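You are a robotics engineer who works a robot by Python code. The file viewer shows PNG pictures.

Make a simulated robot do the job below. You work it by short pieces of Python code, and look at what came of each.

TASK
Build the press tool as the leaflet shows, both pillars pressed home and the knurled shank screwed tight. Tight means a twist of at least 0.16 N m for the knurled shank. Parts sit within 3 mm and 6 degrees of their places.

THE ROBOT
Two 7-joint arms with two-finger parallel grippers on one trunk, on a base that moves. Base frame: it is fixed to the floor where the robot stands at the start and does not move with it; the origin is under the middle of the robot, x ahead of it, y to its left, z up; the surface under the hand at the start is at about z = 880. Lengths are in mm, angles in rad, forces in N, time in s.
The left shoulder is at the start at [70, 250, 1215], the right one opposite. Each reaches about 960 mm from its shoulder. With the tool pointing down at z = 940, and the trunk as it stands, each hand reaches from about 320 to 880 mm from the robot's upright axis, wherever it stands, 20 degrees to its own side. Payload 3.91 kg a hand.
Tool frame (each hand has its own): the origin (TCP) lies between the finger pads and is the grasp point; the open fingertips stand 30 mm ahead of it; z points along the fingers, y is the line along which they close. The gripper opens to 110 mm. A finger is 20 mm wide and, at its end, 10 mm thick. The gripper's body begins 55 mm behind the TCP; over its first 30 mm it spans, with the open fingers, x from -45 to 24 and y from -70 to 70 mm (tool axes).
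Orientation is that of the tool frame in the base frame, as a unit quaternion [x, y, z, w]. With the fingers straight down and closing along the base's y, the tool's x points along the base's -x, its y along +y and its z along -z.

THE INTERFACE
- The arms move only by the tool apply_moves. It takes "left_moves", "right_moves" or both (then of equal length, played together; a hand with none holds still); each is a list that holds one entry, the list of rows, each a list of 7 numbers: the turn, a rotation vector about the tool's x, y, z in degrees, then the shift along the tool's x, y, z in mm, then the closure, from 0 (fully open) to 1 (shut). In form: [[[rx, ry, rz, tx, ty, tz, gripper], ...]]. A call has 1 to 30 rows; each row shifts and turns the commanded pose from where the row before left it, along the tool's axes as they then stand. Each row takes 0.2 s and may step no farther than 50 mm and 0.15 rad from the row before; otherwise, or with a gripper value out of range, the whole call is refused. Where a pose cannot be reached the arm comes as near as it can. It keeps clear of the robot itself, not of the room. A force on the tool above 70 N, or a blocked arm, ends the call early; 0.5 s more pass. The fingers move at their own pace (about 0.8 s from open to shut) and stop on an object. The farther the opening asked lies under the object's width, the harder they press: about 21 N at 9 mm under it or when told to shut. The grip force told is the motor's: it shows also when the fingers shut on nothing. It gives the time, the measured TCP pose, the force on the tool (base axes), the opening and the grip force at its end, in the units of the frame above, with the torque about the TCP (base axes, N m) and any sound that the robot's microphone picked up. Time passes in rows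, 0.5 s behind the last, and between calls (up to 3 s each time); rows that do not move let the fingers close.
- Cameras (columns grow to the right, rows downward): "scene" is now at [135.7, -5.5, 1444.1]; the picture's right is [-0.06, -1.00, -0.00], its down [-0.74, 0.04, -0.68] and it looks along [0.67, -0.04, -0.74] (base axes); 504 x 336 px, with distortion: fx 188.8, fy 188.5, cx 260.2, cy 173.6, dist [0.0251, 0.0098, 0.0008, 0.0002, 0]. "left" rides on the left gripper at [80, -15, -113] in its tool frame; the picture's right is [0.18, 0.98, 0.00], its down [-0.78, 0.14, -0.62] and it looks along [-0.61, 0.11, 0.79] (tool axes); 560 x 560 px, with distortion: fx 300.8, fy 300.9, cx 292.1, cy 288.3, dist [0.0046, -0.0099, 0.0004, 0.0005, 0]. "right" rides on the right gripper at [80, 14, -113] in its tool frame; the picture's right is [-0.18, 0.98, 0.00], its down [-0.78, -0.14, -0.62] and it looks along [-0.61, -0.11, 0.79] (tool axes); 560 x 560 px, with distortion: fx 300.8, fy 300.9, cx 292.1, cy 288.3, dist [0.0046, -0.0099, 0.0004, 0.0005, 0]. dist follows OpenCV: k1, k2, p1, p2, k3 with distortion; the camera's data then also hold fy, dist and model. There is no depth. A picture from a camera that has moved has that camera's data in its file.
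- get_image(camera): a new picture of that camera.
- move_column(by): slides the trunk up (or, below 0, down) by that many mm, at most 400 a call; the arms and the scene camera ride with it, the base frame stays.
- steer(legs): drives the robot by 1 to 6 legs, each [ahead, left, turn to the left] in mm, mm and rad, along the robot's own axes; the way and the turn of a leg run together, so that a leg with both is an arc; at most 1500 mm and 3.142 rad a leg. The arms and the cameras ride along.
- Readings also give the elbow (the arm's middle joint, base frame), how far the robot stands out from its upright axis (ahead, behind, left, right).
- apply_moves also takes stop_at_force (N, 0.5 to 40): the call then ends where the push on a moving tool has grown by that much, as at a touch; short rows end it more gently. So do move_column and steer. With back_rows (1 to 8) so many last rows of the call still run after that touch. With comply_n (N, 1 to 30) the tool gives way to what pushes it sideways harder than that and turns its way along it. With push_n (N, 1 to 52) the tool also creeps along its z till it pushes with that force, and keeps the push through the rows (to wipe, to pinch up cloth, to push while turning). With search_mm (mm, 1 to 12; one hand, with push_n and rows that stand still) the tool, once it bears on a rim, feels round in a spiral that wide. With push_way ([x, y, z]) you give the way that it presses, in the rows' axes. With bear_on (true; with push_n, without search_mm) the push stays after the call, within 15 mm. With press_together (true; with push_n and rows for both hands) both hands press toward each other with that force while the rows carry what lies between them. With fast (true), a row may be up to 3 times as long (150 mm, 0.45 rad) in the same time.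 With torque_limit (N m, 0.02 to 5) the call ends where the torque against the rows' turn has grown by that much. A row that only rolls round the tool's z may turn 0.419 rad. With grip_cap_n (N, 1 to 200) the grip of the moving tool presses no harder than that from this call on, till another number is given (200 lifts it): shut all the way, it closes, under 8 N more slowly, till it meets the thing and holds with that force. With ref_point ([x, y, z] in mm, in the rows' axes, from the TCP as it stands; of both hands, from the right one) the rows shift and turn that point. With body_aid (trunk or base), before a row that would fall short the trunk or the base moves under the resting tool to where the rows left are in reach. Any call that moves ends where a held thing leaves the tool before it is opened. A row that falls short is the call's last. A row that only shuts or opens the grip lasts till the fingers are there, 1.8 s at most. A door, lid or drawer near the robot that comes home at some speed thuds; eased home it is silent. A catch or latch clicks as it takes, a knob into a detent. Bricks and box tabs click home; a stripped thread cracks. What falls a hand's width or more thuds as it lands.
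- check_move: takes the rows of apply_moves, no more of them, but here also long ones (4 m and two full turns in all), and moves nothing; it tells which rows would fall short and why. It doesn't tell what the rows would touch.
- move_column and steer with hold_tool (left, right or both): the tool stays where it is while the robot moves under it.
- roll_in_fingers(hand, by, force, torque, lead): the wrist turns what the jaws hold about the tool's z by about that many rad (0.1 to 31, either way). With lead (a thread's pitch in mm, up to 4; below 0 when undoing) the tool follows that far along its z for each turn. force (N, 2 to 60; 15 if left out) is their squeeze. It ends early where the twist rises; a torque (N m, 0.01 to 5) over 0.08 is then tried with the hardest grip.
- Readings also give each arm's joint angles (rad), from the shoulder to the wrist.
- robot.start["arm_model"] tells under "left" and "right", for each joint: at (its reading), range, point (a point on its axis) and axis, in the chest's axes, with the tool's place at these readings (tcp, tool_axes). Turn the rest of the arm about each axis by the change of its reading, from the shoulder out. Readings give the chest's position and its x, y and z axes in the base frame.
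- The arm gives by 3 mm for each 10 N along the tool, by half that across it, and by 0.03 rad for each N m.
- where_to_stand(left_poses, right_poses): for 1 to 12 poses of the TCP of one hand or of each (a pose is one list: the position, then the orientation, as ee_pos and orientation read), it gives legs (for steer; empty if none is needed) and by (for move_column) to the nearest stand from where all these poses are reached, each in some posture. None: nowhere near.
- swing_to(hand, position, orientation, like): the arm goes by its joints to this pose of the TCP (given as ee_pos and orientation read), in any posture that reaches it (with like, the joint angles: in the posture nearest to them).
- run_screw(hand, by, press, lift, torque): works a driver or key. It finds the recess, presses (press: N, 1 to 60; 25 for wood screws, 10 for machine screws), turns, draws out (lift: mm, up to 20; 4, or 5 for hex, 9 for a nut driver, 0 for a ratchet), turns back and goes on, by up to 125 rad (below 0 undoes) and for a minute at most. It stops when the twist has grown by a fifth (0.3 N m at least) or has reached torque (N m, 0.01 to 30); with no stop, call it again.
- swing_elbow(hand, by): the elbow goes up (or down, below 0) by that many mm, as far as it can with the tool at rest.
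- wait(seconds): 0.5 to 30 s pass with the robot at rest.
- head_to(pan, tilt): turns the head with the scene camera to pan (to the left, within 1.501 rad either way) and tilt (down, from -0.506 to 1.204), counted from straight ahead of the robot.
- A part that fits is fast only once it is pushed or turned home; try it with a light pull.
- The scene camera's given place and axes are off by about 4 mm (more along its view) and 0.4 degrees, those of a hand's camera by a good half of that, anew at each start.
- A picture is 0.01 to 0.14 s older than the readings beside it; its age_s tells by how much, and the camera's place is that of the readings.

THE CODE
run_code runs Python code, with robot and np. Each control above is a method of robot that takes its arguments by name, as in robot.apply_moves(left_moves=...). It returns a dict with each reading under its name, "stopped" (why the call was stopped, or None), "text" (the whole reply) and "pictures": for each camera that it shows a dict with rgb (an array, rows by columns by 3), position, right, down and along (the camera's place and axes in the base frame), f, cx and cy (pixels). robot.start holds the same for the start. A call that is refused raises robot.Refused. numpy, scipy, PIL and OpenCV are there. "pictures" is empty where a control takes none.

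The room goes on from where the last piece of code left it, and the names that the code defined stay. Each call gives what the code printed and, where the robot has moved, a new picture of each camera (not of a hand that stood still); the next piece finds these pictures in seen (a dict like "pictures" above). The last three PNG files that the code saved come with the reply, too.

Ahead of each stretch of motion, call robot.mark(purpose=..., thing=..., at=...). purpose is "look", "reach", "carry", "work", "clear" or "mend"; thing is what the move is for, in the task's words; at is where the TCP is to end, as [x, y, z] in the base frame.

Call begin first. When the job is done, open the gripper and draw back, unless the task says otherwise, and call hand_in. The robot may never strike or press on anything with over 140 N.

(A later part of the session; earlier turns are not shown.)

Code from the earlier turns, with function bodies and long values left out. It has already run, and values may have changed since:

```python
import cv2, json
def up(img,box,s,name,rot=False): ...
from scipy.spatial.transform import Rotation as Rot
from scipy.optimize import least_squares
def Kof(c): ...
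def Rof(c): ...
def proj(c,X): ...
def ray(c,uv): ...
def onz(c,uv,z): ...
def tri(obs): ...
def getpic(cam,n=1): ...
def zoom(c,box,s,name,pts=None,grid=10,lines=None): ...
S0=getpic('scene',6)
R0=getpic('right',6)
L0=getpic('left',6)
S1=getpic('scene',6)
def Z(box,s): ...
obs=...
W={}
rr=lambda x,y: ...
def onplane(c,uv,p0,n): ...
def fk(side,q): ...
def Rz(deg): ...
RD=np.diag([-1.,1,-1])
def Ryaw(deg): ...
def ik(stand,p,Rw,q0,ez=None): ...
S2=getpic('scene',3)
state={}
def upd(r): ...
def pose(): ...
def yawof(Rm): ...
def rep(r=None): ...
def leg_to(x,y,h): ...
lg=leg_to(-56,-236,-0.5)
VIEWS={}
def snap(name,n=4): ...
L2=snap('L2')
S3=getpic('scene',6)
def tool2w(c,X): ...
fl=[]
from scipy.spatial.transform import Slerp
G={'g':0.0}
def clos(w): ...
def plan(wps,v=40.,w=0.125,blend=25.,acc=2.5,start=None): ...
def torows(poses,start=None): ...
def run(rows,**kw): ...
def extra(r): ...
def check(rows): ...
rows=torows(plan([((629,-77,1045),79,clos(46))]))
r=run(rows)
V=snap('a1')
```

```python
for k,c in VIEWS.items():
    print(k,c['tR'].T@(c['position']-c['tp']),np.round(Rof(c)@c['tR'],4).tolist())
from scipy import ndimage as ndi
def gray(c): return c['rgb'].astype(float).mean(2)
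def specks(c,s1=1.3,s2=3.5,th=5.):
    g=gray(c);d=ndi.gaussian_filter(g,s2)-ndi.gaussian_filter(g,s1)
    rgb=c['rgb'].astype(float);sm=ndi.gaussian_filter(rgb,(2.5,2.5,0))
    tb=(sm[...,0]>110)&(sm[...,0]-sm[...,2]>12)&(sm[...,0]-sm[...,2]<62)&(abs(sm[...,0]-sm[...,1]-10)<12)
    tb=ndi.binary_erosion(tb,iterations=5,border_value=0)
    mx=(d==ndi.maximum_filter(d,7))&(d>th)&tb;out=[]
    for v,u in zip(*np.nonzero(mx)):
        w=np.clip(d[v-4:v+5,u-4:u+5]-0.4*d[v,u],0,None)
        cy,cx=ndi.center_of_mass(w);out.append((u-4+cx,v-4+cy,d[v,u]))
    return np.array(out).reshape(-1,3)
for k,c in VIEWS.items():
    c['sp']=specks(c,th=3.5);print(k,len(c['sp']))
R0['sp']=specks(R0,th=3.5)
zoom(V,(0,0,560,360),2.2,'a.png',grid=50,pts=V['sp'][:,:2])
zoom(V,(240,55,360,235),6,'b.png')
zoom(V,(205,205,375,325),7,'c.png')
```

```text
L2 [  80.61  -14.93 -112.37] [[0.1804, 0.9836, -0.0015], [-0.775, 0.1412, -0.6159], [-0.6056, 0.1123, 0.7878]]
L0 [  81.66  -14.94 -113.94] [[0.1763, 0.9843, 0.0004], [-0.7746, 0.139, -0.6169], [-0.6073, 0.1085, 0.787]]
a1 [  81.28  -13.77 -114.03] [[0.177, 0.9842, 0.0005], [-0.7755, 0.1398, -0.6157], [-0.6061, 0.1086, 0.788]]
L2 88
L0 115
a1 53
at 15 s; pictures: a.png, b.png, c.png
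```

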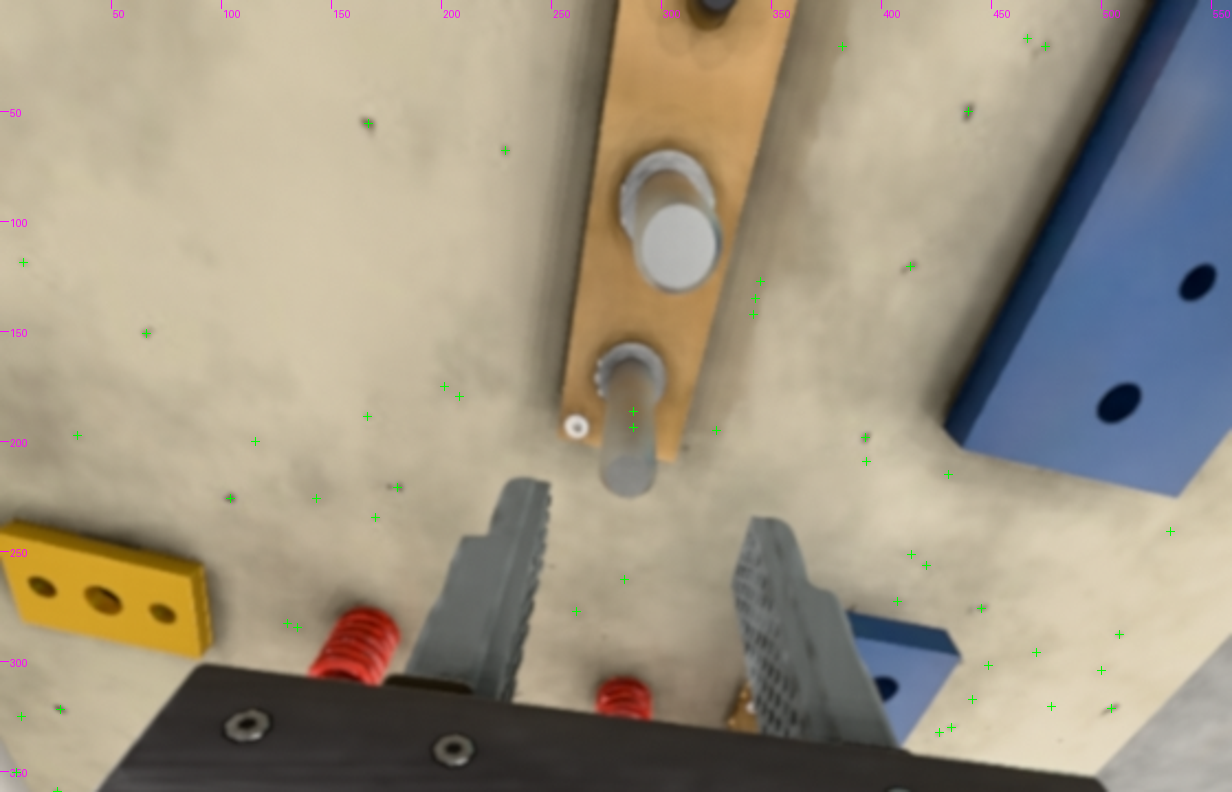

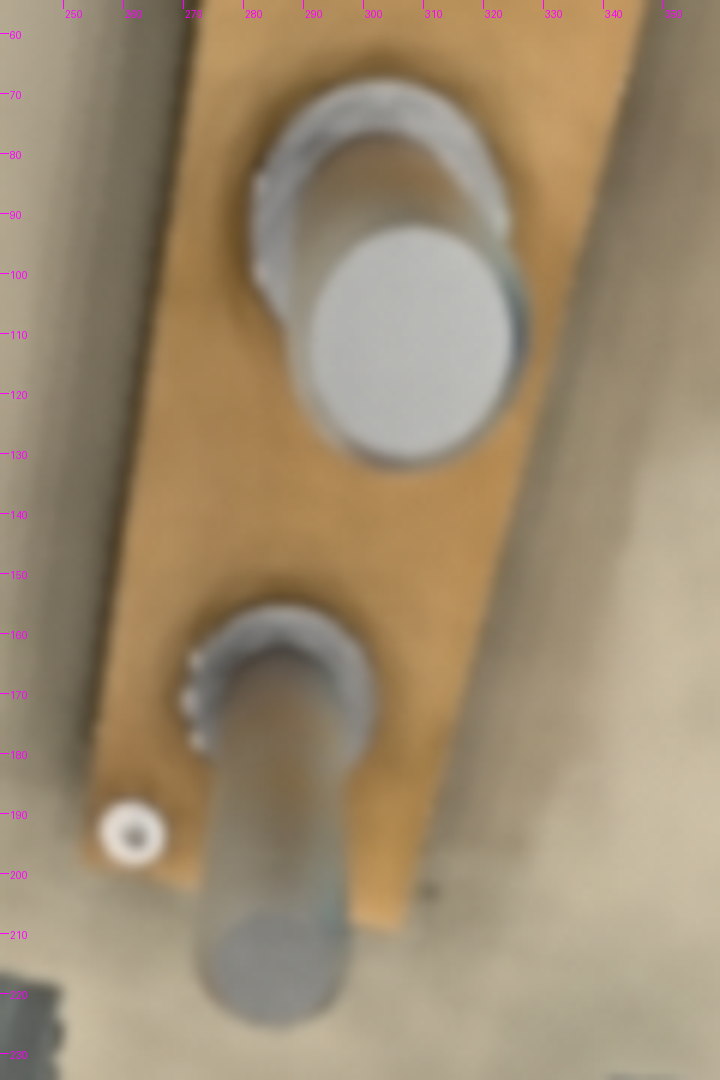

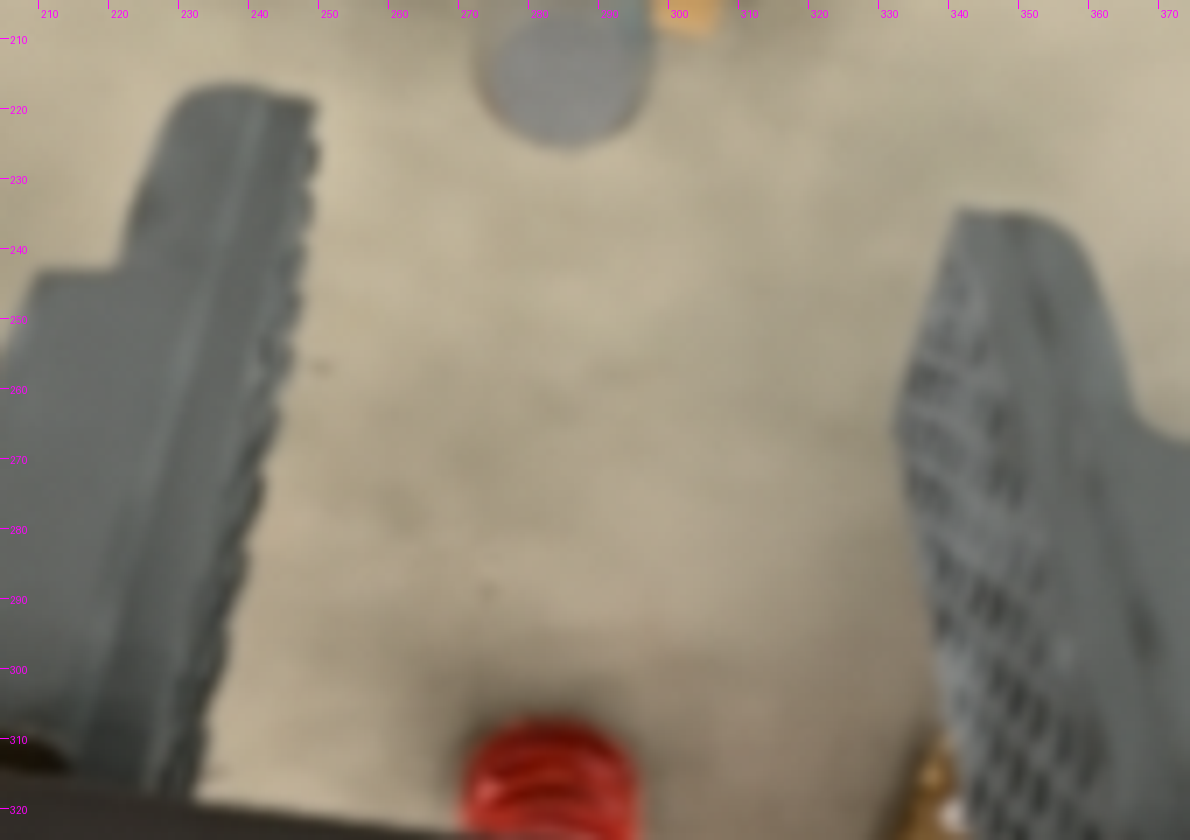

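```python
from scipy.sparse import lil_matrix
MP0=np.array([80.6,-14.7,-113.2]); _M=np.array([[0.1779,0.984,0],[-0.775,0.1407,-0.6162],[-0.6063,0.1098,0.7876]]);_u,_s,_v=np.linalg.svd(_M);MR0=_u@_v
VIEWS.update(S0=S0,S1=S1,S2=S2,S3=S3,R0=R0)
for k,c in VIEWS.items():
    c['kind']={'S':'scene','R':'right'}.get(k[0],'left'); c['d']=np.zeros(6)
MOUNT={k:np.zeros(6) for k in('left','right','scene')}
def rv(v): return cv2.Rodrigues(np.asarray(v,float))[0]
def basepose(c):
    if 'bp' in c: return c['bp']
    p=np.array(c['position'],float);Rm=Rof(c)
    if c['kind']=='left':
        p2=c['tp']+c['tR']@MP0;R2=MR0@c['tR'].T
        p=(p+p2)/2;u,s,v=np.linalg.svd(Rm+R2);Rm=u@v
    c['bp']=(p,Rm);return c['bp']
def campose(c,m,d):
    p,Rm=basepose(c)   # Rm: world->cam
    p=p+d[3:];Rm=Rm@rv(d[:3]*1e-3)
    return p+Rm.T@m[3:],rv(m[:3]*1e-3)@Rm
def cam(k):
    c=VIEWS[k];p,Rm=campose(c,MOUNT[c['kind']],c['d']);o=dict(c);o.update(position=p,right=Rm[0],down=Rm[1],along=Rm[2]);return o
def toolcam():
    m=MOUNT['left'];o=dict(L0);Rm=rv(m[:3]*1e-3)@MR0;o.update(position=MP0+MR0.T@m[3:],right=Rm[0],down=Rm[1],along=Rm[2]);return o
def toolpose(k):
    c=cam(k);t=toolcam();Rt=Rof(c).T@Rof(t);return c['position']-Rt@t['position'],Rt
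def fproj(c,p,Rm,X):
    Y=(X-p)@Rm.T;x=Y[:,0]/Y[:,2];y=Y[:,1]/Y[:,2];r2=x*x+y*y;k1,k2,p1,p2,_=c['dist'];f=1+k1*r2+k2*r2*r2
    return np.c_[c['f']*(x*f+2*p1*x*y+p2*(r2+2*x*x))+c['cx'],c['fy']*(y*f+p1*(r2+2*y*y)+2*p2*x*y)+c['cy']]
PT={};OBS={};LEV={'table':877.,'base':899.}   # PT[name]=[xyz,level or None]; OBS[(view,name)]=(uv,sigma)
nm={id(S0):'S0',id(S1):'S1',id(R0):'R0',id(L0):'L0'}
for k,o in obs.items():
    if k in('pA_collar','speck','speck2'): continue
    PT[k]=[W[k].copy(),'base' if k in('hA','hB','hd1','hd2') or k.startswith('c_') else None]
    for c,uv in o: OBS[(nm[id(c)],k)]=(np.array(uv),0.3 if c is S0 or c is S1 else .6)
PT['pB_top'][0]=np.array([618,-131,988.])
def addobs(v,zf,d,s=.5):
    for k,xy in d.items(): OBS[(v,k)]=(np.array(zf(*xy)),s)
addobs('a1',Z((0,0),2.2),{'hA':(1119,402),'hd1':(1197,282),'c_farL':(962,447),'c_nearL':(1178,497),'yel_c':(103,600),'yel_n':(163,613)})
addobs('a1',Z((240,55),6),{'pB_top':(411,340),'pA_top':(272,967),'screwL':(132,834)})
addobs('S3',Z((130,105),7),{'hA':(586,616),'hd1':(666,637),'hd2':(769,663),'hB':(854,686),'pA_top':(662,238),'pB_top':(759,259),'sh_top':(1017,384),'screwR':(1048,462),'tpB':(155,383),'tpC':(271,411),'d2_top':(927,371)},.3)
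FING=[((10,-55.05),(185.3,208.3)),((-10,-55.05),(186.5,243)),((10,55.05),(398.3,243.5)),((-10,55.05),(385.7,272.3)),((10,-23.2),(249.7,218.5)),((10,23.2),(341.5,234)),((-10,23.2),(331.8,265))]
FD=np.zeros(3)
def rect(c,ctr,half,res,z):
    a=np.arange(-half,half+1e-6,res);X,Y=np.meshgrid(ctr[0]+a,ctr[1]+a)
    uv=fproj(c,c['position'],Rof(c),np.c_[X.ravel(),Y.ravel(),np.full(X.size,z)]).astype(np.float32).reshape(*X.shape,2)
    return uv
def samp(img,uv): return cv2.remap(img,uv[...,0],uv[...,1],cv2.INTER_CUBIC,borderMode=cv2.BORDER_REPLICATE)
def tmask(c):
    if 'tm' not in c:
        sm=ndi.gaussian_filter(c['rgb'].astype(float),(2.,2.,0))
        tb=(sm[...,0]>75)&(sm[...,0]-sm[...,2]>9)&(sm[...,0]-sm[...,2]<64)&(abs(sm[...,0]-sm[...,1]-10)<13)
        c['tm']=ndi.binary_erosion(ndi.binary_fill_holes(tb)&ndi.binary_closing(tb,iterations=3),iterations=2,border_value=0).astype(np.float32)
    return c['tm']
TPL={}
def bp(a): return (ndi.gaussian_filter(a,1.6)-ndi.gaussian_filter(a,7)).astype(np.float32)
def track(k,srch=7,new=True):
    tmask(VIEWS[k]);c=cam(k);g=np.log(gray(c)+5).astype(np.float32);z=LEV['table'];res=.6;n=0
    for name,t in TPL.items():
        X=PT[name][0]
        if (X-c['position'])@c['along']<50: continue
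        u=fproj(c,c['position'],Rof(c),X[None])[0]
        if not(8<u[0]<552 and 8<u[1]<330): continue
        uv=rect(c,X,7.2+srch//res*res+3,res,z);I=bp(samp(g,uv))[5:-5,5:-5]
        m=cv2.matchTemplate(I,t,cv2.TM_CCOEFF_NORMED);j,i=np.unravel_index(m.argmax(),m.shape)
        if m[j,i]<.8 or not(0<i<m.shape[1]-1 and 0<j<m.shape[0]-1): continue
        di=.5*(m[j,i-1]-m[j,i+1])/(m[j,i-1]-2*m[j,i]+m[j,i+1]);dj=.5*(m[j-1,i]-m[j+1,i])/(m[j-1,i]-2*m[j,i]+m[j+1,i])
        Y=X+res*np.array([i+di-(m.shape[1]-1)/2,j+dj-(m.shape[0]-1)/2,0])
        if samp(c['tm'],rect(c,Y,7,2,z)).min()<.5: continue
        OBS[(k,name)]=(fproj(c,c['position'],Rof(c),Y[None])[0],.3);n+=1
    a=0
    if new:
        sp=specks(c,th=4.5)
        for u,v,s in sp[np.argsort(-sp[:,2])]:
            if v>330: continue
            X=onz(c,[(u,v)],z)[0]
            if np.linalg.norm(X-c['position'])>560 or X[1]>330 or X[1]<-480: continue
            if any(np.linalg.norm(PT[q][0]-X)<10 for q in TPL): continue
            if samp(c['tm'],rect(c,X,9,2,z)).min()<.5: continue
            t=bp(samp(g,rect(c,X,10.2,res,z)))[5:-5,5:-5]
            gy,gx=np.gradient(t);ev=np.linalg.eigvalsh([[np.sum(gx*gx),np.sum(gx*gy)],[np.sum(gx*gy),np.sum(gy*gy)]])
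            if ev[0]<.3*ev[1]: continue
            name='t%d'%len(TPL);TPL[name]=t;PT[name]=[X,'table'];OBS[(k,name)]=(np.array([u,v]),.3);a+=1
    return n,a
def ba(verbose=True,nfev=25):
    global FD
    cnt={}
    for (v,p) in OBS: cnt[p]=cnt.get(p,0)+1
    pn=[p for p in PT if cnt.get(p,0)>=2];vn=list(VIEWS);ln=list(LEV);mn=list(MOUNT)
    x0=[];ix={}
    def add(key,val): ix[key]=np.arange(len(x0),len(x0)+len(val));x0.extend(val)
    for m in mn: add(('m',m),MOUNT[m])
    for v in vn: add(('v',v),VIEWS[v]['d'])
    for l in ln: add(('l',l),[LEV[l]])
    add('fd',FD)
    pidx={}
    for p in pn:
        if PT[p][1]: add(('p',p),PT[p][0][:2]);pidx[p]=np.r_[ix[('p',p)],ix[('l',PT[p][1])]]
        else: add(('p',p),PT[p][0]);pidx[p]=ix[('p',p)]
    byv={v:[p for p in pn if (v,p) in OBS] for v in vn}
    D={v:(np.array([pidx[p] for p in byv[v]]),np.array([OBS[(v,p)][0] for p in byv[v]]),np.array([OBS[(v,p)][1] for p in byv[v]])) for v in vn if byv[v]}
    fx=np.array([f[0] for f in FING]);fu=np.array([f[1] for f in FING])
    def rob(e):
        n=np.linalg.norm(e,axis=1,keepdims=True)+1e-9;return e*np.sqrt(4*np.log1p(n*n/4))/n
    def f(x,raw=False):
        out=[];rw={}
        for v,(pi,uv,sg) in D.items():
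            c=VIEWS[v];p,Rm=campose(c,x[ix[('m',c['kind'])]],x[ix[('v',v)]]);e=fproj(c,p,Rm,x[pi])-uv;rw[v]=e;out.append(rob(e/sg[:,None]).ravel())
        m=x[ix[('m','left')]];fd=x[ix['fd']]
        X=np.c_[fx[:,0]*(1+fd[1]/10),fx[:,1]+np.sign(fx[:,1])*fd[0],np.full(len(fx),30+fd[2])]
        e=fproj(L0,MP0+MR0.T@m[3:],rv(m[:3]*1e-3)@MR0,X)-fu;rw['fing']=e;out.append(e.ravel()/.6);out.append(fd/np.array([1,.4,.4]))
        for m in mn: out.append(x[ix[('m',m)]]/(np.array([6,6,6,3.5,3.5,3.5]) if m=='scene' else np.array([4,4,4,2,2,2])))
        for v in vn: out.append(x[ix[('v',v)]]/(np.array([1.3,1.3,1.3,.5,.5,.5])*(1 if VIEWS[v]['kind']=='left' else 1.5)))
        return rw if raw else np.concatenate(out)
    x0=np.array(x0,float);N=len(f(x0));S=lil_matrix((N,len(x0)),dtype=int);i=0
    for v,(pi,uv,sg) in D.items():
        cols=np.r_[ix[('m',VIEWS[v]['kind'])],ix[('v',v)]]
        for q in pi:
            for rr_ in (i,i+1): S[rr_,np.r_[cols,q]]=1
            i+=2
    for j in range(2*len(fx)+3): S[i,np.r_[ix[('m','left')],ix['fd']]]=1;i+=1
    for key in [('m',m) for m in mn]+[('v',v) for v in vn]:
        for j in ix[key]: S[i,j]=1;i+=1
    from scipy.optimize._numdiff import approx_derivative,group_columns
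    from scipy.sparse.linalg import spsolve
    import scipy.sparse as sps
    S=S.tocsr();gr=group_columns(S);x=x0;lam=1e-3;r0=f(x)
    for it in range(nfev):
        J=approx_derivative(f,x,method='2-point',abs_step=1e-4,sparsity=(S,gr),f0=r0);H=(J.T@J).tocsc();g=J.T@r0
        for _ in range(6):
            dx=-spsolve(H+lam*sps.identity(len(x),format='csc'),g);r1=f(x+dx)
            if r1@r1<r0@r0: lam/=3;break
            lam*=10
        else: break
        dc=r0@r0-r1@r1;x=x+dx;r0=r1
        if dc<.01: break
    for m in mn: MOUNT[m]=x[ix[('m',m)]]
    for v in vn: VIEWS[v]['d']=x[ix[('v',v)]]
    for l in ln: LEV[l]=x[ix[('l',l)]][0]
    FD=x[ix['fd']]
    for p in pn: PT[p][0]=x[pidx[p]]
    for p in PT:
        if cnt.get(p,0)==1 and PT[p][1]:
            v=[a for a,b in OBS if b==p][0];PT[p][0]=onz(cam(v),[OBS[(v,p)][0]],LEV[PT[p][1]])[0]
    rw=f(x,True)
    if verbose:
        print('cost %.0f/%d'%(r0@r0,N),'LEV',{k:round(v,2) for k,v in LEV.items()},'mount',MOUNT['left'],'FD',FD)
        for v in (list(rw) if verbose is True else list(rw)[-verbose-1:]): print('  ',v,len(rw[v]),'med %.2f'%np.median(np.linalg.norm(rw[v],axis=1)),VIEWS[v]['d'] if v in VIEWS else '')
    return rw
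ba()
for k in ['a1','L0','L2','R0']: print(k,track(k))
rw=ba()
for p in PT:
    if p not in TPL: print(p,PT[p][0])
print(rw['fing'])
```

```text
cost 38/237 LEV {'table': np.float64(877.0), 'base': np.float64(903.28)} mount [ 2.9  -0.66 -1.68 -0.4   0.16  1.78] FD [ 0.94 -0.15 -0.06]
   L0 8 med 0.16 [ 0.05  0.53 -0.14  0.11  0.02  0.1 ]
   a1 9 med 0.11 [ 0.07 -0.38  0.03 -0.17  0.04 -0.09]
   S0 22 med 0.19 [-0.33 -0.08 -0.03  0.06  0.15 -0.09]
   S1 14 med 0.13 [ 0.81  0.46  0.09  0.01 -0.15  0.25]
   S3 11 med 0.15 [ 0.22 -0.37  0.05 -0.05 -0.07 -0.1 ]
   R0 13 med 0.27 [ 0.64  0.76 -0.02  0.12 -0.06 -0.09]
   fing 7 med 0.36 
a1 (0, 20)
L0 (5, 31)
L2 (36, 2)
R0 (7, 17)
cost 52/413 LEV {'table': np.float64(879.61), 'base': np.float64(903.02)} mount [ 2.72 -0.26 -1.46 -0.33  0.23  1.63] FD [ 0.98 -0.14 -0.08]
   L2 36 med 0.05 [ 0.76 -0.06 -0.67  0.02 -0.06  0.28]
   L0 43 med 0.05 [-0.34  0.87  0.39  0.1   0.06 -0.03]
   a1 19 med 0.08 [ 0.25 -0.69  0.18 -0.16  0.06 -0.19]
   S0 22 med 0.18 [-0.33  0.04  0.04  0.04  0.14 -0.07]
   S1 14 med 0.13 [ 0.85  0.39  0.13 -0.02 -0.16  0.24]
   S3 11 med 0.14 [ 0.15 -0.4  -0.01 -0.03 -0.03 -0.13]
   R0 20 med 0.20 [ 0.46  0.67 -0.09  0.12 -0.06 -0.17]
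   fing 7 med 0.39 
hA [443.87 -68.22 903.02]
hd1 [ 434.42 -110.25  903.02]
hd2 [ 422.4  -162.85  903.02]
hB [ 412.83 -205.11  903.02]
c_farL [499.35 -50.39 903.02]
c_farR [ 454.94 -245.82  903.02]
c_nearL [401.83 -28.2  903.02]
c_nearR [ 357.78 -223.48  903.02]
pA_top [632.05 -79.91 991.15]
pB_top [ 619.68 -134.06  990.72]
d2_top [ 598.31 -226.65  933.99]
sh_top [ 588.24 -276.14  937.17]
screwR [ 565.72 -295.16  903.45]
screwL [653.95 -60.97 904.95]
spr1 [640.22 106.68 922.66]
spr2 [771.38  55.86 924.11]
tpB [553.47 184.5  938.23]
tpC [537.71 116.33 937.84]
tp_farL [585.69 204.3  935.88]
tp_nearL [533.28 215.93 936.34]
yel_c [892.97  27.67 893.52]
yel_n [867.06  35.85 893.54]
[[ 0.03 -0.01]
 [ 0.25 -0.32]
 [ 0.41 -0.22]
 [-0.42  0.53]
 [-0.25  0.31]
 [-0.1  -0.11]
 [-0.06 -0.3 ]]
at 15 s; pictures: none, as the robot has not moved
```

```python
def fitcirc(c,ctr,r,z,dr=2.5,pol=0,arcs=None,ch=None,fixr=False,it=2,n=48):
    img=(gray(c) if ch is None else c['rgb'].astype(float)@np.array(ch,float)).astype(np.float32);ctr=np.array(ctr[:2],float)
    th=np.linspace(0,360,n,endpoint=False)
    if arcs: th=np.array([t for t in th if any((t-a)%360<=(b-a) for a,b in arcs)])
    d=np.c_[np.cos(np.radians(th)),np.sin(np.radians(th))]
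    for _ in range(it):
        rs=np.arange(r-dr,r+dr+1e-6,.1);X=ctr+d[:,None,:]*rs[None,:,None]
        uv=fproj(c,c['position'],Rof(c),np.c_[X.reshape(-1,2),np.full(X.shape[0]*X.shape[1],z)]).astype(np.float32).reshape(*X.shape)
        g=ndi.gaussian_filter1d(samp(img,uv),3,axis=1,order=1,mode='nearest');g=np.abs(g) if pol==0 else g*pol
        E=X[np.arange(len(th)),g.argmax(1)]
        s=least_squares(lambda p:np.linalg.norm(E-p[:2],axis=1)-(r if fixr else p[2]),[*ctr,r],loss='cauchy',f_scale=.2)
        ctr=s.x[:2];r=r if fixr else s.x[2];dr=min(dr,1.5)
    return np.r_[ctr,z],r,np.median(np.abs(s.fun))
def circ(c,X,r,n=40):
    t=np.linspace(0,2*np.pi,n);return proj(c,np.array(X)+np.c_[r*np.cos(t),r*np.sin(t),0*t])
c=cam('a1');L=[]
for nm_,args,kw in [('hA',(PT['hA'][0],8,903),dict(pol=1)),('hd1',(PT['hd1'][0],5.5,903),dict(pol=1)),
  ('Btop',(PT['pB_top'][0],8,991),dict(pol=-1,dr=1.2)),('Atop',(PT['pA_top'][0],7,991),dict(pol=1,arcs=[(-10,170)])),
  ('Acol',((632,-80),13,908),dict(pol=1,ch=(1,0,-1),arcs=[(140,390)])),('Bcol',((620,-134),15,908),dict(pol=1,ch=(1,0,-1),arcs=[(190,390)]))]:
    X,r_,e=fitcirc(c,*args,**kw);print(nm_,X,round(2*r_,2),round(e,2));L.append(circ(c,X,r_))
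zoom(c,(240,55,360,235),6,'b.png',lines=L)
c=cam('R0')
for k,r_ in(('hA',8),('hd1',5.5),('hd2',5.5),('hB',10)): print(k,fitcirc(c,PT[k][0],r_,903,pol=1))
for k in ('L0','L2'):
    c=cam(k)
    for z in (905,907,909): print(k,z,fitcirc(c,(632,-80),13,z,pol=1,ch=(1,0,-1),arcs=[(30,230)]))
for z in (905,907,909): print('a1',z,fitcirc(cam('a1'),(632,-80),13,z,pol=1,ch=(1,0,-1),arcs=[(140,390)]))
print(toolpose('a1')[0],yawof(toolpose('a1')[1]),toolpose('a1')[1][:,2]*1000)
```

```text
hA [443.73 -67.73 903.  ] 15.37 0.12
hd1 [ 434.18 -110.07  903.  ] 11.47 0.06
Btop [ 619.68 -133.67  991.  ] 16.19 0.01
Atop [631.94 -81.05 991.  ] 15.79 0.07
Acol [632.21 -79.76 908.  ] 26.18 0.15
Bcol [ 619.78 -133.32  908.  ] 30.51 0.09
hA (array([444.36, -67.85, 903.  ]), np.float64(7.945719987338496), np.float64(0.1149992685736092))
hd1 (array([ 434.77, -110.03,  903.  ]), np.float64(5.925376660753946), np.float64(0.09510887514475064))
hd2 (array([ 422.7 , -162.84,  903.  ]), np.float64(5.89058856200598), np.float64(0.1058661874809701))
hB (array([ 413.19, -205.07,  903.  ]), np.float64(9.951128604553157), np.float64(0.10806692550698127))
L0 905 (array([631.59, -78.77, 905.  ]), np.float64(12.23680509054343), np.float64(0.30041497588060295))
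L0 907 (array([631.4 , -77.82, 907.  ]), np.float64(12.704674462941906), np.float64(0.3132376577022491))
L0 909 (array([630.94, -76.7 , 909.  ]), np.float64(12.452548478590613), np.float64(0.1556481604341986))
L2 905 (array([631.64, -79.26, 905.  ]), np.float64(12.585766070537012), np.float64(0.2823342261238704))
L2 907 (array([631.25, -77.91, 907.  ]), np.float64(12.539378929879991), np.float64(0.24716675947430566))
L2 909 (array([630.86, -77.22, 909.  ]), np.float64(12.886590385408255), np.float64(0.1900191085331535))
a1 905 (array([632.28, -78.78, 905.  ]), np.float64(13.222280288254122), np.float64(0.16065668490213536))
a1 907 (array([632.23, -79.47, 907.  ]), np.float64(13.133248720807034), np.float64(0.14359632862309546))
a1 909 (array([632.23, -80.06, 909.  ]), np.float64(13.019583893840824), np.float64(0.155265233867798))
[ 627.53  -76.15 1046.98] 79.40605571275925 [   -1.76     1.   -1000.  ]
at 15 s; pictures: b.png
```

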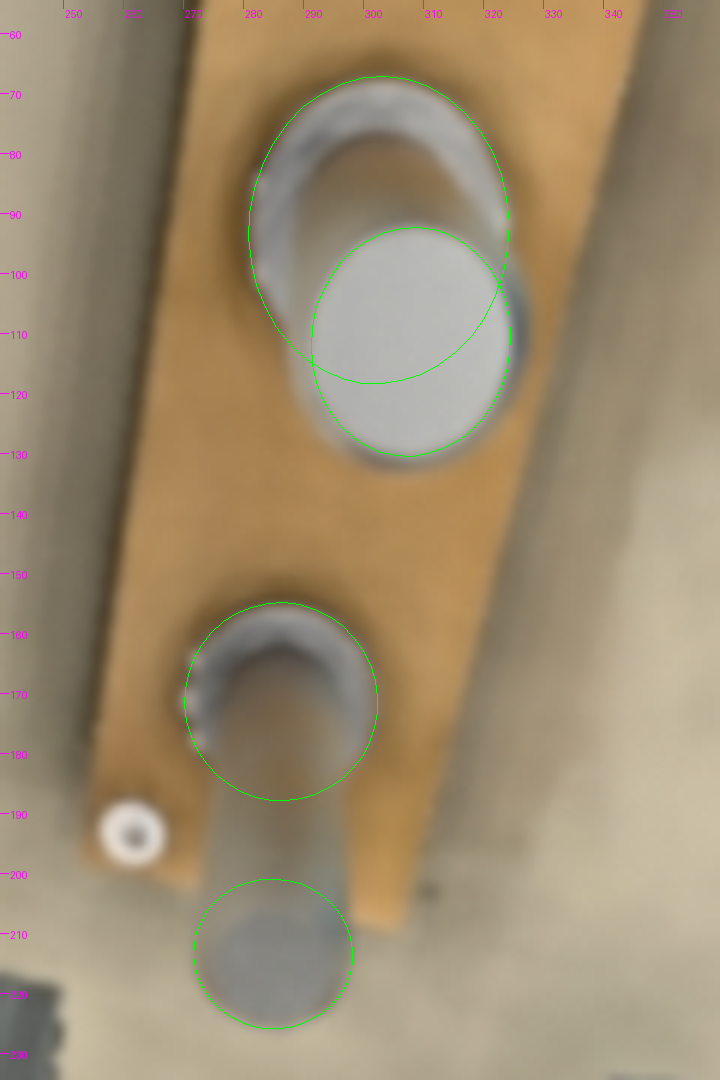

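```python
EST={}
def cur():
    if EST.get('t')==state['t']: return EST['pose']
    return pose()
def look(name,n=4,v=1,new=True):
    c=snap(name,n);c['kind']='left';c['d']=np.zeros(6)
    print('track',track(name,srch=4,new=new));ba(verbose=v,nfev=6)
    EST['t']=state['t'];EST['pose']=toolpose(name);p,Rm=EST['pose']
    print('   tool',p,'yaw %.2f'%yawof(Rm),'z(mrad)',Rm[:2,2]*1000,'| minus reading',p-c['tp'],'| cam-read',cam(name)['position']-c['position'])
    return cam(name)
def go(wps,v=40.,w=0.125,blend=25.,acc=2.5,tail=0,chk=False,**kw):
    st=cur();rows=torows(plan(wps,v,w,blend,acc,start=st),start=st)
    rows+= [[0,0,0,0,0,0,rows[-1][6]]]*tail
    if chk:
        r=robot.check_move(left_moves=[rows[:30]])
        if 'every row is in reach' not in r['text']: print('NOT MOVED',r['text']);return r
    return run(rows,**kw)
EST['t']=state['t'];EST['pose']=toolpose('a1')
YB=77.2
robot.mark(purpose='reach',thing='thin pillar',at=[632.1,-79.7,941])
r=go([((632.1,-79.7,1020),YB,clos(40)),((632.1,-79.7,941),YB,clos(34))],v=25,blend=12,chk=True)
c=look('a2')
X,r_,e=fitcirc(c,(632,-80),13,908,pol=1,ch=(1,0,-1),arcs=[(190,330)],fixr=True);print(X,r_,e)
zoom(c,(200,150,380,330),6,'a.png',lines=[circ(c,(632.1,-79.7,908),13),circ(c,(632.1,-79.7,904),13),circ(c,(632.1,-79.7,908),8)])
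```

```text
t 16.7 stop None | p [632.8 -81.  940. ] yaw 77.09 z [0.0012, -0.0016, -1.0] F [-0.2, 0.9, 0.2] T [0.01, -0.03, -0.01] open 35.0 gf 0.0
   q [1.372, 1.255, -1.525, 1.78, -1.663, 1.44, -0.796] elbow [417.1, 219.0, 1179.6] base [-57.1, -240.3, -0.472] chest [-51.3, -241.6, 1209.0]
   >> left joints allow a turn about the tool's z of: [2.094, -3.665]
track (12, 0)
cost 136/455 LEV {'table': np.float64(879.23), 'base': np.float64(902.69)} mount [ 2.24 -0.16 -0.97 -0.29  0.31  1.56] FD [ 1.   -0.14 -0.08]
   a2 12 med 1.40 [-0.16  0.62  0.35 -0.07 -0.21  0.29]
   fing 7 med 0.40 
   tool [633.34 -80.57 940.17] yaw 76.97 z(mrad) [ 1.48 -0.98] | minus reading [0.54 0.43 0.17] | cam-read [-0.13  0.4  -0.59]
[632.2  -79.11 908.  ] 13 0.21401642824337586
at 17 s; pictures: scene, left, a.png
```

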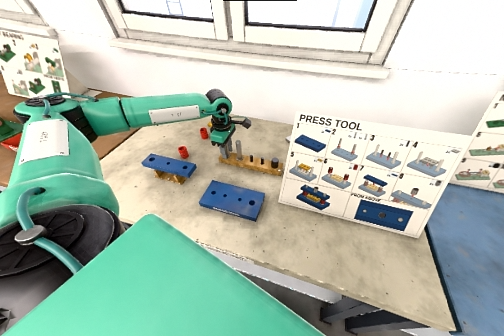

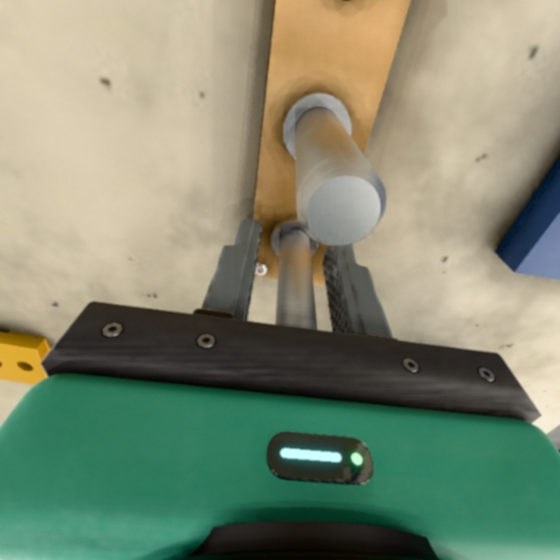

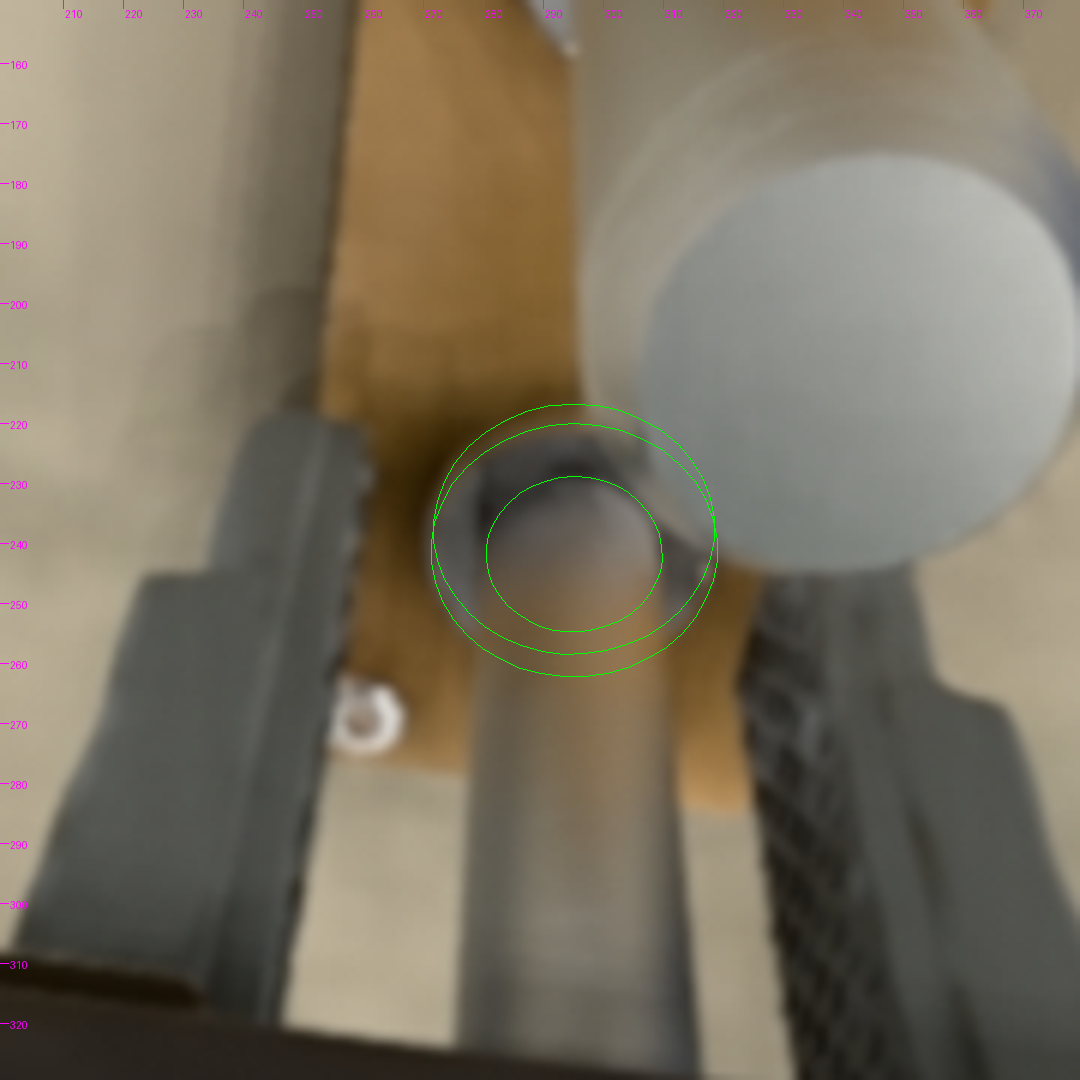

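```python
rw=ba(verbose=True,nfev=60)
print(rw['a2'].T)
c2=getpic('left',1);print(c2['position'],VIEWS['a2']['position'],np.abs(c2['rgb'].astype(float)-VIEWS['a2']['rgb']).mean(),seen['left']['position'])
print(toolpose('a2')[0],yawof(toolpose('a2')[1]),toolpose('a2')[1][:,2]*1000)
```

```text
cost 70/455 LEV {'table': np.float64(878.72), 'base': np.float64(902.34)} mount [ 2.59 -1.45 -1.56 -0.52  0.28  1.35] FD [ 1.06 -0.12 -0.07]
   L2 36 med 0.05 [ 0.46 -0.19 -1.06  0.03  0.04  0.24]
   L0 43 med 0.05 [-0.5   0.72  0.08  0.14  0.18 -0.06]
   a1 24 med 0.10 [ 0.39 -0.31  0.39  0.03  0.32 -0.81]
   S0 22 med 0.17 [-0.45  0.04 -0.07  0.06  0.18 -0.08]
   S1 14 med 0.13 [ 0.92  0.38  0.16 -0.04 -0.17  0.25]
   S3 11 med 0.15 [ 0.2  -0.43  0.04 -0.05 -0.06 -0.12]
   R0 21 med 0.14 [ 0.55  0.59 -0.07  0.11 -0.07 -0.17]
   a2 12 med 0.08 [-0.19 -0.21  0.23 -0.24 -0.49  0.7 ]
   fing 7 med 0.37 
[[ 0.01 -0.07  0.01 -0.06 -0.09  0.01  0.15 -0.13 -0.03  0.12  0.16  0.05]
 [-0.07 -0.03  0.03  0.05  0.07 -0.07  0.01 -0.14  0.02 -0.09  0.31  0.  ]]
[ 629.8 -161.5 1053. ] [ 629.8 -161.5 1053. ] 0.807953869047619 [ 629.8 -161.5 1053. ]
[633.07 -80.84 940.58] 76.97479211945435 [    0.65    -0.96 -1000.  ]
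at 17 s; pictures: none, as the robot has not moved
```

```python
def look(name,n=4,v=1,new=True):
    c=snap(name,n);c['kind']='left';c['d']=np.zeros(6)
    def pnp():
        ps=[p for p in PT if (name,p) in OBS]
        if len(ps)<2: return
        X=np.array([PT[p][0] for p in ps]);U=np.array([OBS[(name,p)][0] for p in ps])
        f=lambda d:np.r_[((fproj(c,*campose(c,MOUNT['left'],d),X)-U)/.3).ravel(),d/np.array([1.3,1.3,1.3,.5,.5,.5])]
        c['d']=least_squares(f,c['d'],loss='soft_l1',f_scale=3.).x
    track(name,srch=5,new=False);pnp()
    print('track',track(name,srch=3,new=new));pnp();ba(verbose=v,nfev=15)
    EST['t']=state['t'];EST['pose']=toolpose(name);p,Rm=EST['pose']
    print('   tool',p,'yaw %.2f'%yawof(Rm),'z(mrad)',Rm[:2,2]*1000,'| minus reading',p-c['tp'],'| cam-read',cam(name)['position']-c['position'])
    return cam(name)
EST['pose']=toolpose('a2')
X,r_,e=fitcirc(cam('a1'),(632,-80),13,907,pol=1,ch=(1,0,-1),arcs=[(140,390)]);print(X,r_,e,PT['pA_top'][0])
p,Rm=cur()
r=go([((X[0],X[1],p[2]),Rm,clos(24))],tail=0)
r=run([[0,0,0,0,0,0,1.0]])
c=look('a3')
```

```text
[632.44 -79.49 907.  ] 13.09556070266899 0.16259581892369912 [632.3  -79.71 990.46]
t 17.7 stop None | p [633.6 -79.4 940.6] yaw 77.09 z [-0.0016, -0.0012, -1.0] F [-0.2, -0.7, 0.3] T [-0.01, 0.01, 0.0] open 24.2 gf 0.1
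   q [1.37, 1.258, -1.524, 1.778, -1.662, 1.442, -0.799] elbow [414.1, 220.3, 1181.9] base [-57.1, -240.3, -0.472] chest [-51.4, -241.6, 1209.0]
   >> left joints allow a turn about the tool's z of: [2.094, -3.665]
t 18.3 stop None | p [633.5 -79.6 940.5] yaw 77.09 z [-0.0016, -0.0012, -1.0] F [-0.3, 0.1, -0.5] T [0.0, -0.02, -0.01] open 15.8 gf 21.0
   q [1.37, 1.257, -1.524, 1.778, -1.662, 1.442, -0.799] elbow [415.4, 218.8, 1183.5] base [-57.1, -240.3, -0.472] chest [-51.4, -241.6, 1209.0]
   >> left joints allow a turn about the tool's z of: [2.094, -3.665]
track (12, 0)
cost 77/485 LEV {'table': np.float64(878.78), 'base': np.float64(902.32)} mount [ 2.75 -1.24 -1.54 -0.49  0.24  1.51] FD [ 1.01 -0.13 -0.08]
   a3 12 med 0.08 [-0.   -0.26  0.38 -0.39  0.4  -0.35]
   fing 7 med 0.38 
   tool [632.91 -78.92 939.77] yaw 77.02 z(mrad) [-2.36 -0.92] | minus reading [-0.59  0.68 -0.73] | cam-read [ 0.34  1.24 -0.99]
at 18 s; pictures: scene, left
```

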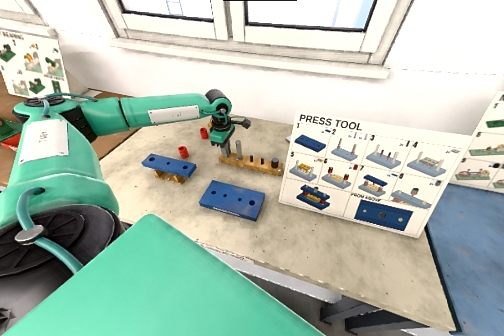

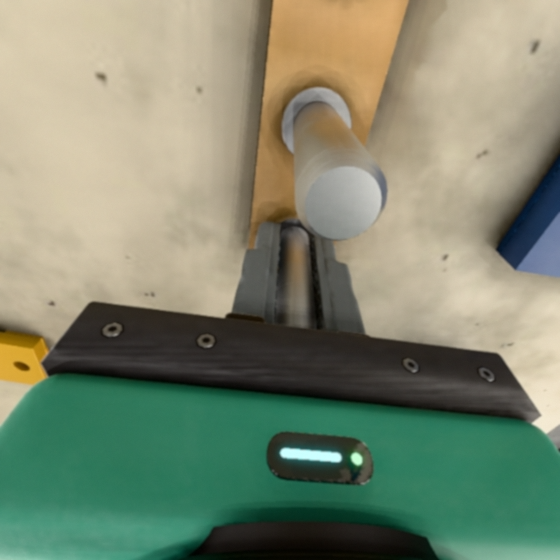

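```python
p,Rm=cur();offA=Rm.T@(np.array([632.4,-79.6,902.5])-p);print(offA)
hA=PT['hA'][0].copy();print(hA)
tgt=hA-Ryaw(YB)@np.array([offA[0],0,0]);
robot.mark(purpose='carry',thing='thin pillar',at=[float(tgt[0]),float(tgt[1]),940])
r=go([((p[0],p[1],995),Rm,1.),((tgt[0]+25,tgt[1],995),YB,1.),((tgt[0],tgt[1],975),YB,1.)],v=28,blend=12,tail=1,chk=True)
c=look('a4')
zoom(c,(220,140,370,290),7,'a.png',lines=[circ(c,hA,8)])
```

```text
[ 0.73  0.27 37.28]
[443.98 -68.23 902.32]
t 21.1 stop None | p [445.9 -66.5 974.9] yaw 77.09 z [0.0, 0.0, -1.0] F [-0.2, 1.2, -2.4] T [-0.03, -0.01, -0.02] open 15.8 gf 20.6
   q [1.337, 1.518, -1.492, 2.377, -1.696, 1.471, -0.461] elbow [338.7, 289.3, 1205.5] base [-57.1, -240.3, -0.472] chest [-53.5, -238.5, 1211.7]
   >> left joints allow a turn about the tool's z of: [2.443, -3.316]
track (6, 4)
cost 82/503 LEV {'table': np.float64(879.12), 'base': np.float64(902.49)} mount [ 3.03 -0.4  -1.91 -0.35  0.19  1.63] FD [ 0.97 -0.14 -0.1 ]
   a4 6 med 0.11 [ 0.67 -0.42  0.19 -0.3  -0.38 -0.19]
   fing 7 med 0.34 
   tool [444.59 -67.27 975.14] yaw 77.05 z(mrad) [0.39 0.33] | minus reading [-1.31 -0.77  0.24] | cam-read [ 1.21  1.19 -1.76]
at 21 s; pictures: scene, left, a.png
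```

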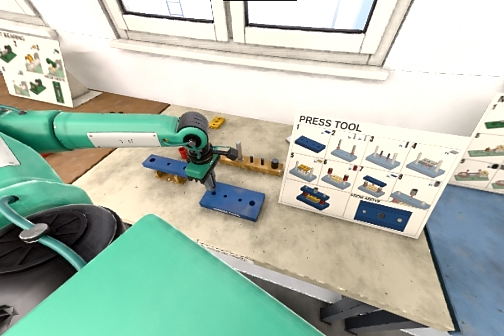

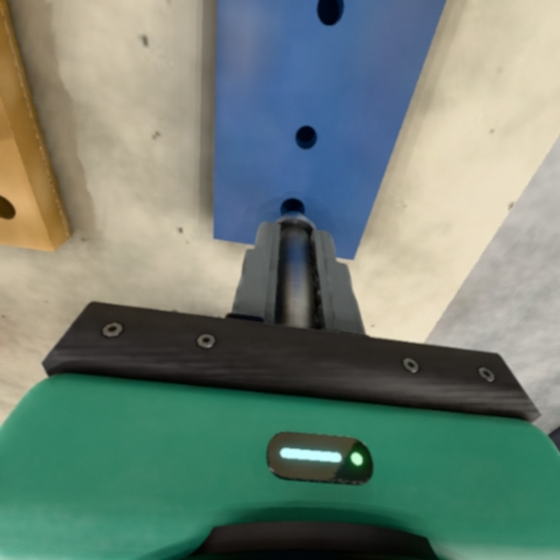

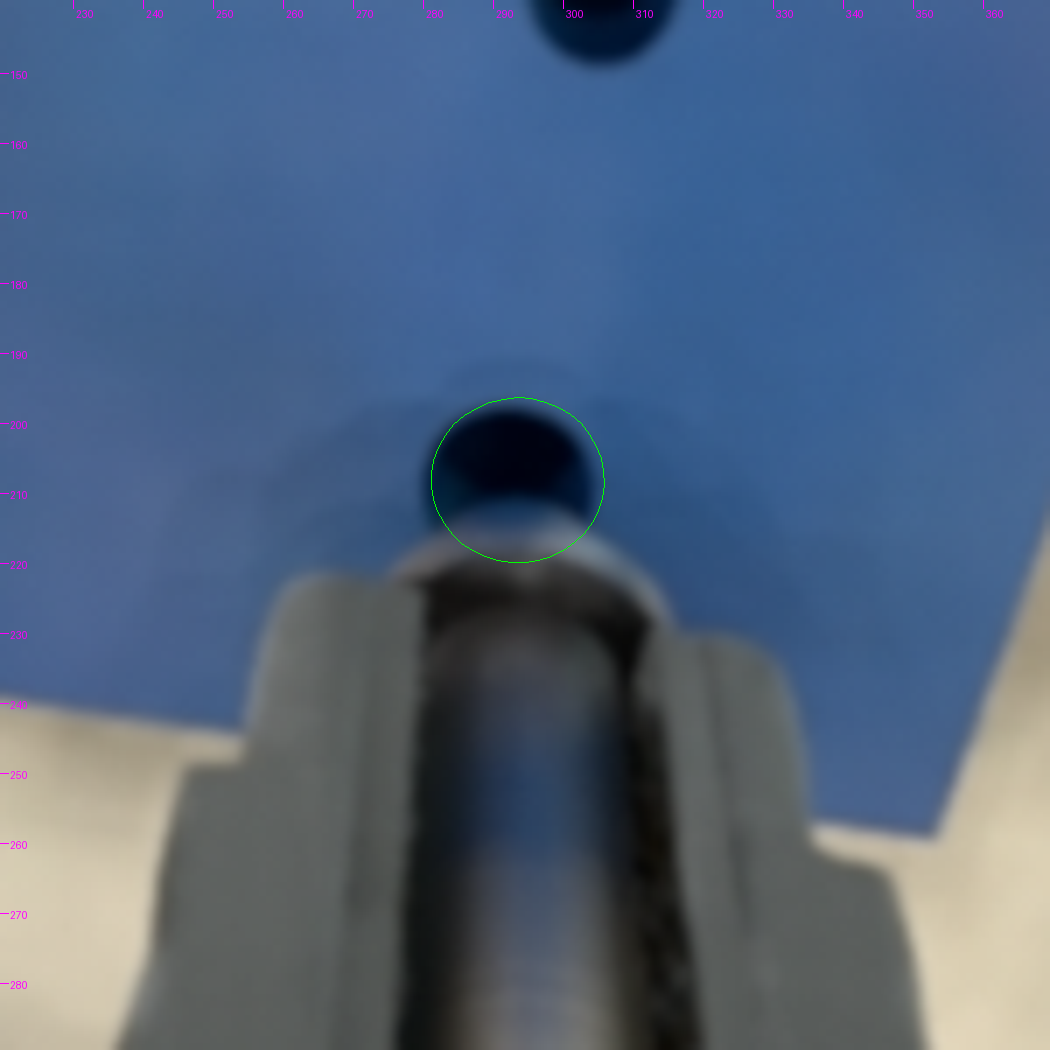

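```python
def addhole(v,name,r,sig=.25,**kw):
    c=cam(v);kw.setdefault('pol',1);X,r_,e=fitcirc(c,PT[name][0],r,PT[name][0][2],**kw)
    OBS[(v,name)]=(proj(c,X)[0],sig);print('  ',v,name,X,'d %.2f e %.2f'%(2*r_,e));return X
for k,r_ in(('hA',7.7),('hd1',5.8)): addhole('a1',k,r_)
for k,r_ in(('hA',7.7),('hd1',5.8),('hd2',5.8),('hB',9.8)): addhole('R0',k,r_,.4)
addhole('a4','hd1',5.8);addhole('a4','hd2',5.8,arcs=[(-30,200)]);addhole('a4','hA',7.7,arcs=[(165,350)],fixr=True)
addobs('a4',Z((220,140),7),{'c_nearL':(937,840)});OBS[('a4','c_farL')]=(np.array([214.3,238.6]),.8)
rw=ba(verbose=2);print(rw['a4'].T)
for k in('hA','hd1','hd2','hB'): print(k,PT[k][0])
EST['pose']=toolpose('a4');p,Rm=cur();print(p,Rm.T@(PT['hA'][0]-p))
tc=toolcam()
def tcirc(x,y,z,r,n=40):
    t=np.linspace(0,2*np.pi,n);return proj(tc,np.c_[x+r*np.cos(t),y+r*np.sin(t),z+0*t])
c=cam('a4')
zoom(c,(255,185,335,265),12,'a.png',lines=[circ(c,PT['hA'][0],7.7),tcirc(.7,0,33,13),tcirc(.7,0,37.3,13),tcirc(.7,0,57,7),tcirc(.7,0,33,8)])
zoom(c,(255,185,335,265),12,'b.png')
```

```text
a1 hA [444.25 -67.5  902.49] d 15.42 e 0.12
   a1 hd1 [ 434.68 -109.82  902.49] d 11.45 e 0.08
   R0 hA [444.86 -67.6  902.49] d 15.86 e 0.10
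   R0 hd1 [ 435.26 -109.82  902.49] d 11.83 e 0.11
   R0 hd2 [ 423.19 -162.63  902.49] d 11.75 e 0.11
   R0 hB [ 413.68 -204.89  902.49] d 19.92 e 0.10
   a4 hd1 [ 435.27 -109.82  902.49] d 11.84 e 0.01
   a4 hd2 [ 423.23 -163.    902.49] d 11.96 e 0.01
   a4 hA [444.89 -67.64 902.49] d 15.40 e 0.08
cost 87/513 LEV {'table': np.float64(879.01), 'base': np.float64(903.05)} mount [ 2.86 -0.29 -1.84 -0.32  0.19  1.75] FD [ 0.94 -0.15 -0.08]
   a3 12 med 0.08 [-0.21 -0.22  0.45 -0.33  0.53 -0.21]
   a4 11 med 0.10 [ 0.76 -0.28  0.36 -0.38 -0.36 -0.19]
   fing 7 med 0.34 
[[ 0.06  0.05  0.03 -0.66 -0.11 -0.01  0.07 -0.01  0.15 -0.05 -0.23]
 [ 0.08 -0.03  0.04 -0.75 -0.4   0.03 -0.09 -0.07 -0.09 -0.04  0.22]]
hA [444.81 -67.83 903.05]
hd1 [ 435.22 -109.92  903.05]
hd2 [ 423.23 -162.88  903.05]
hB [ 413.63 -204.95  903.05]
[444.54 -67.26 975.13] [ 0.52 -0.36 72.08]
at 21 s; pictures: a.png, b.png
```

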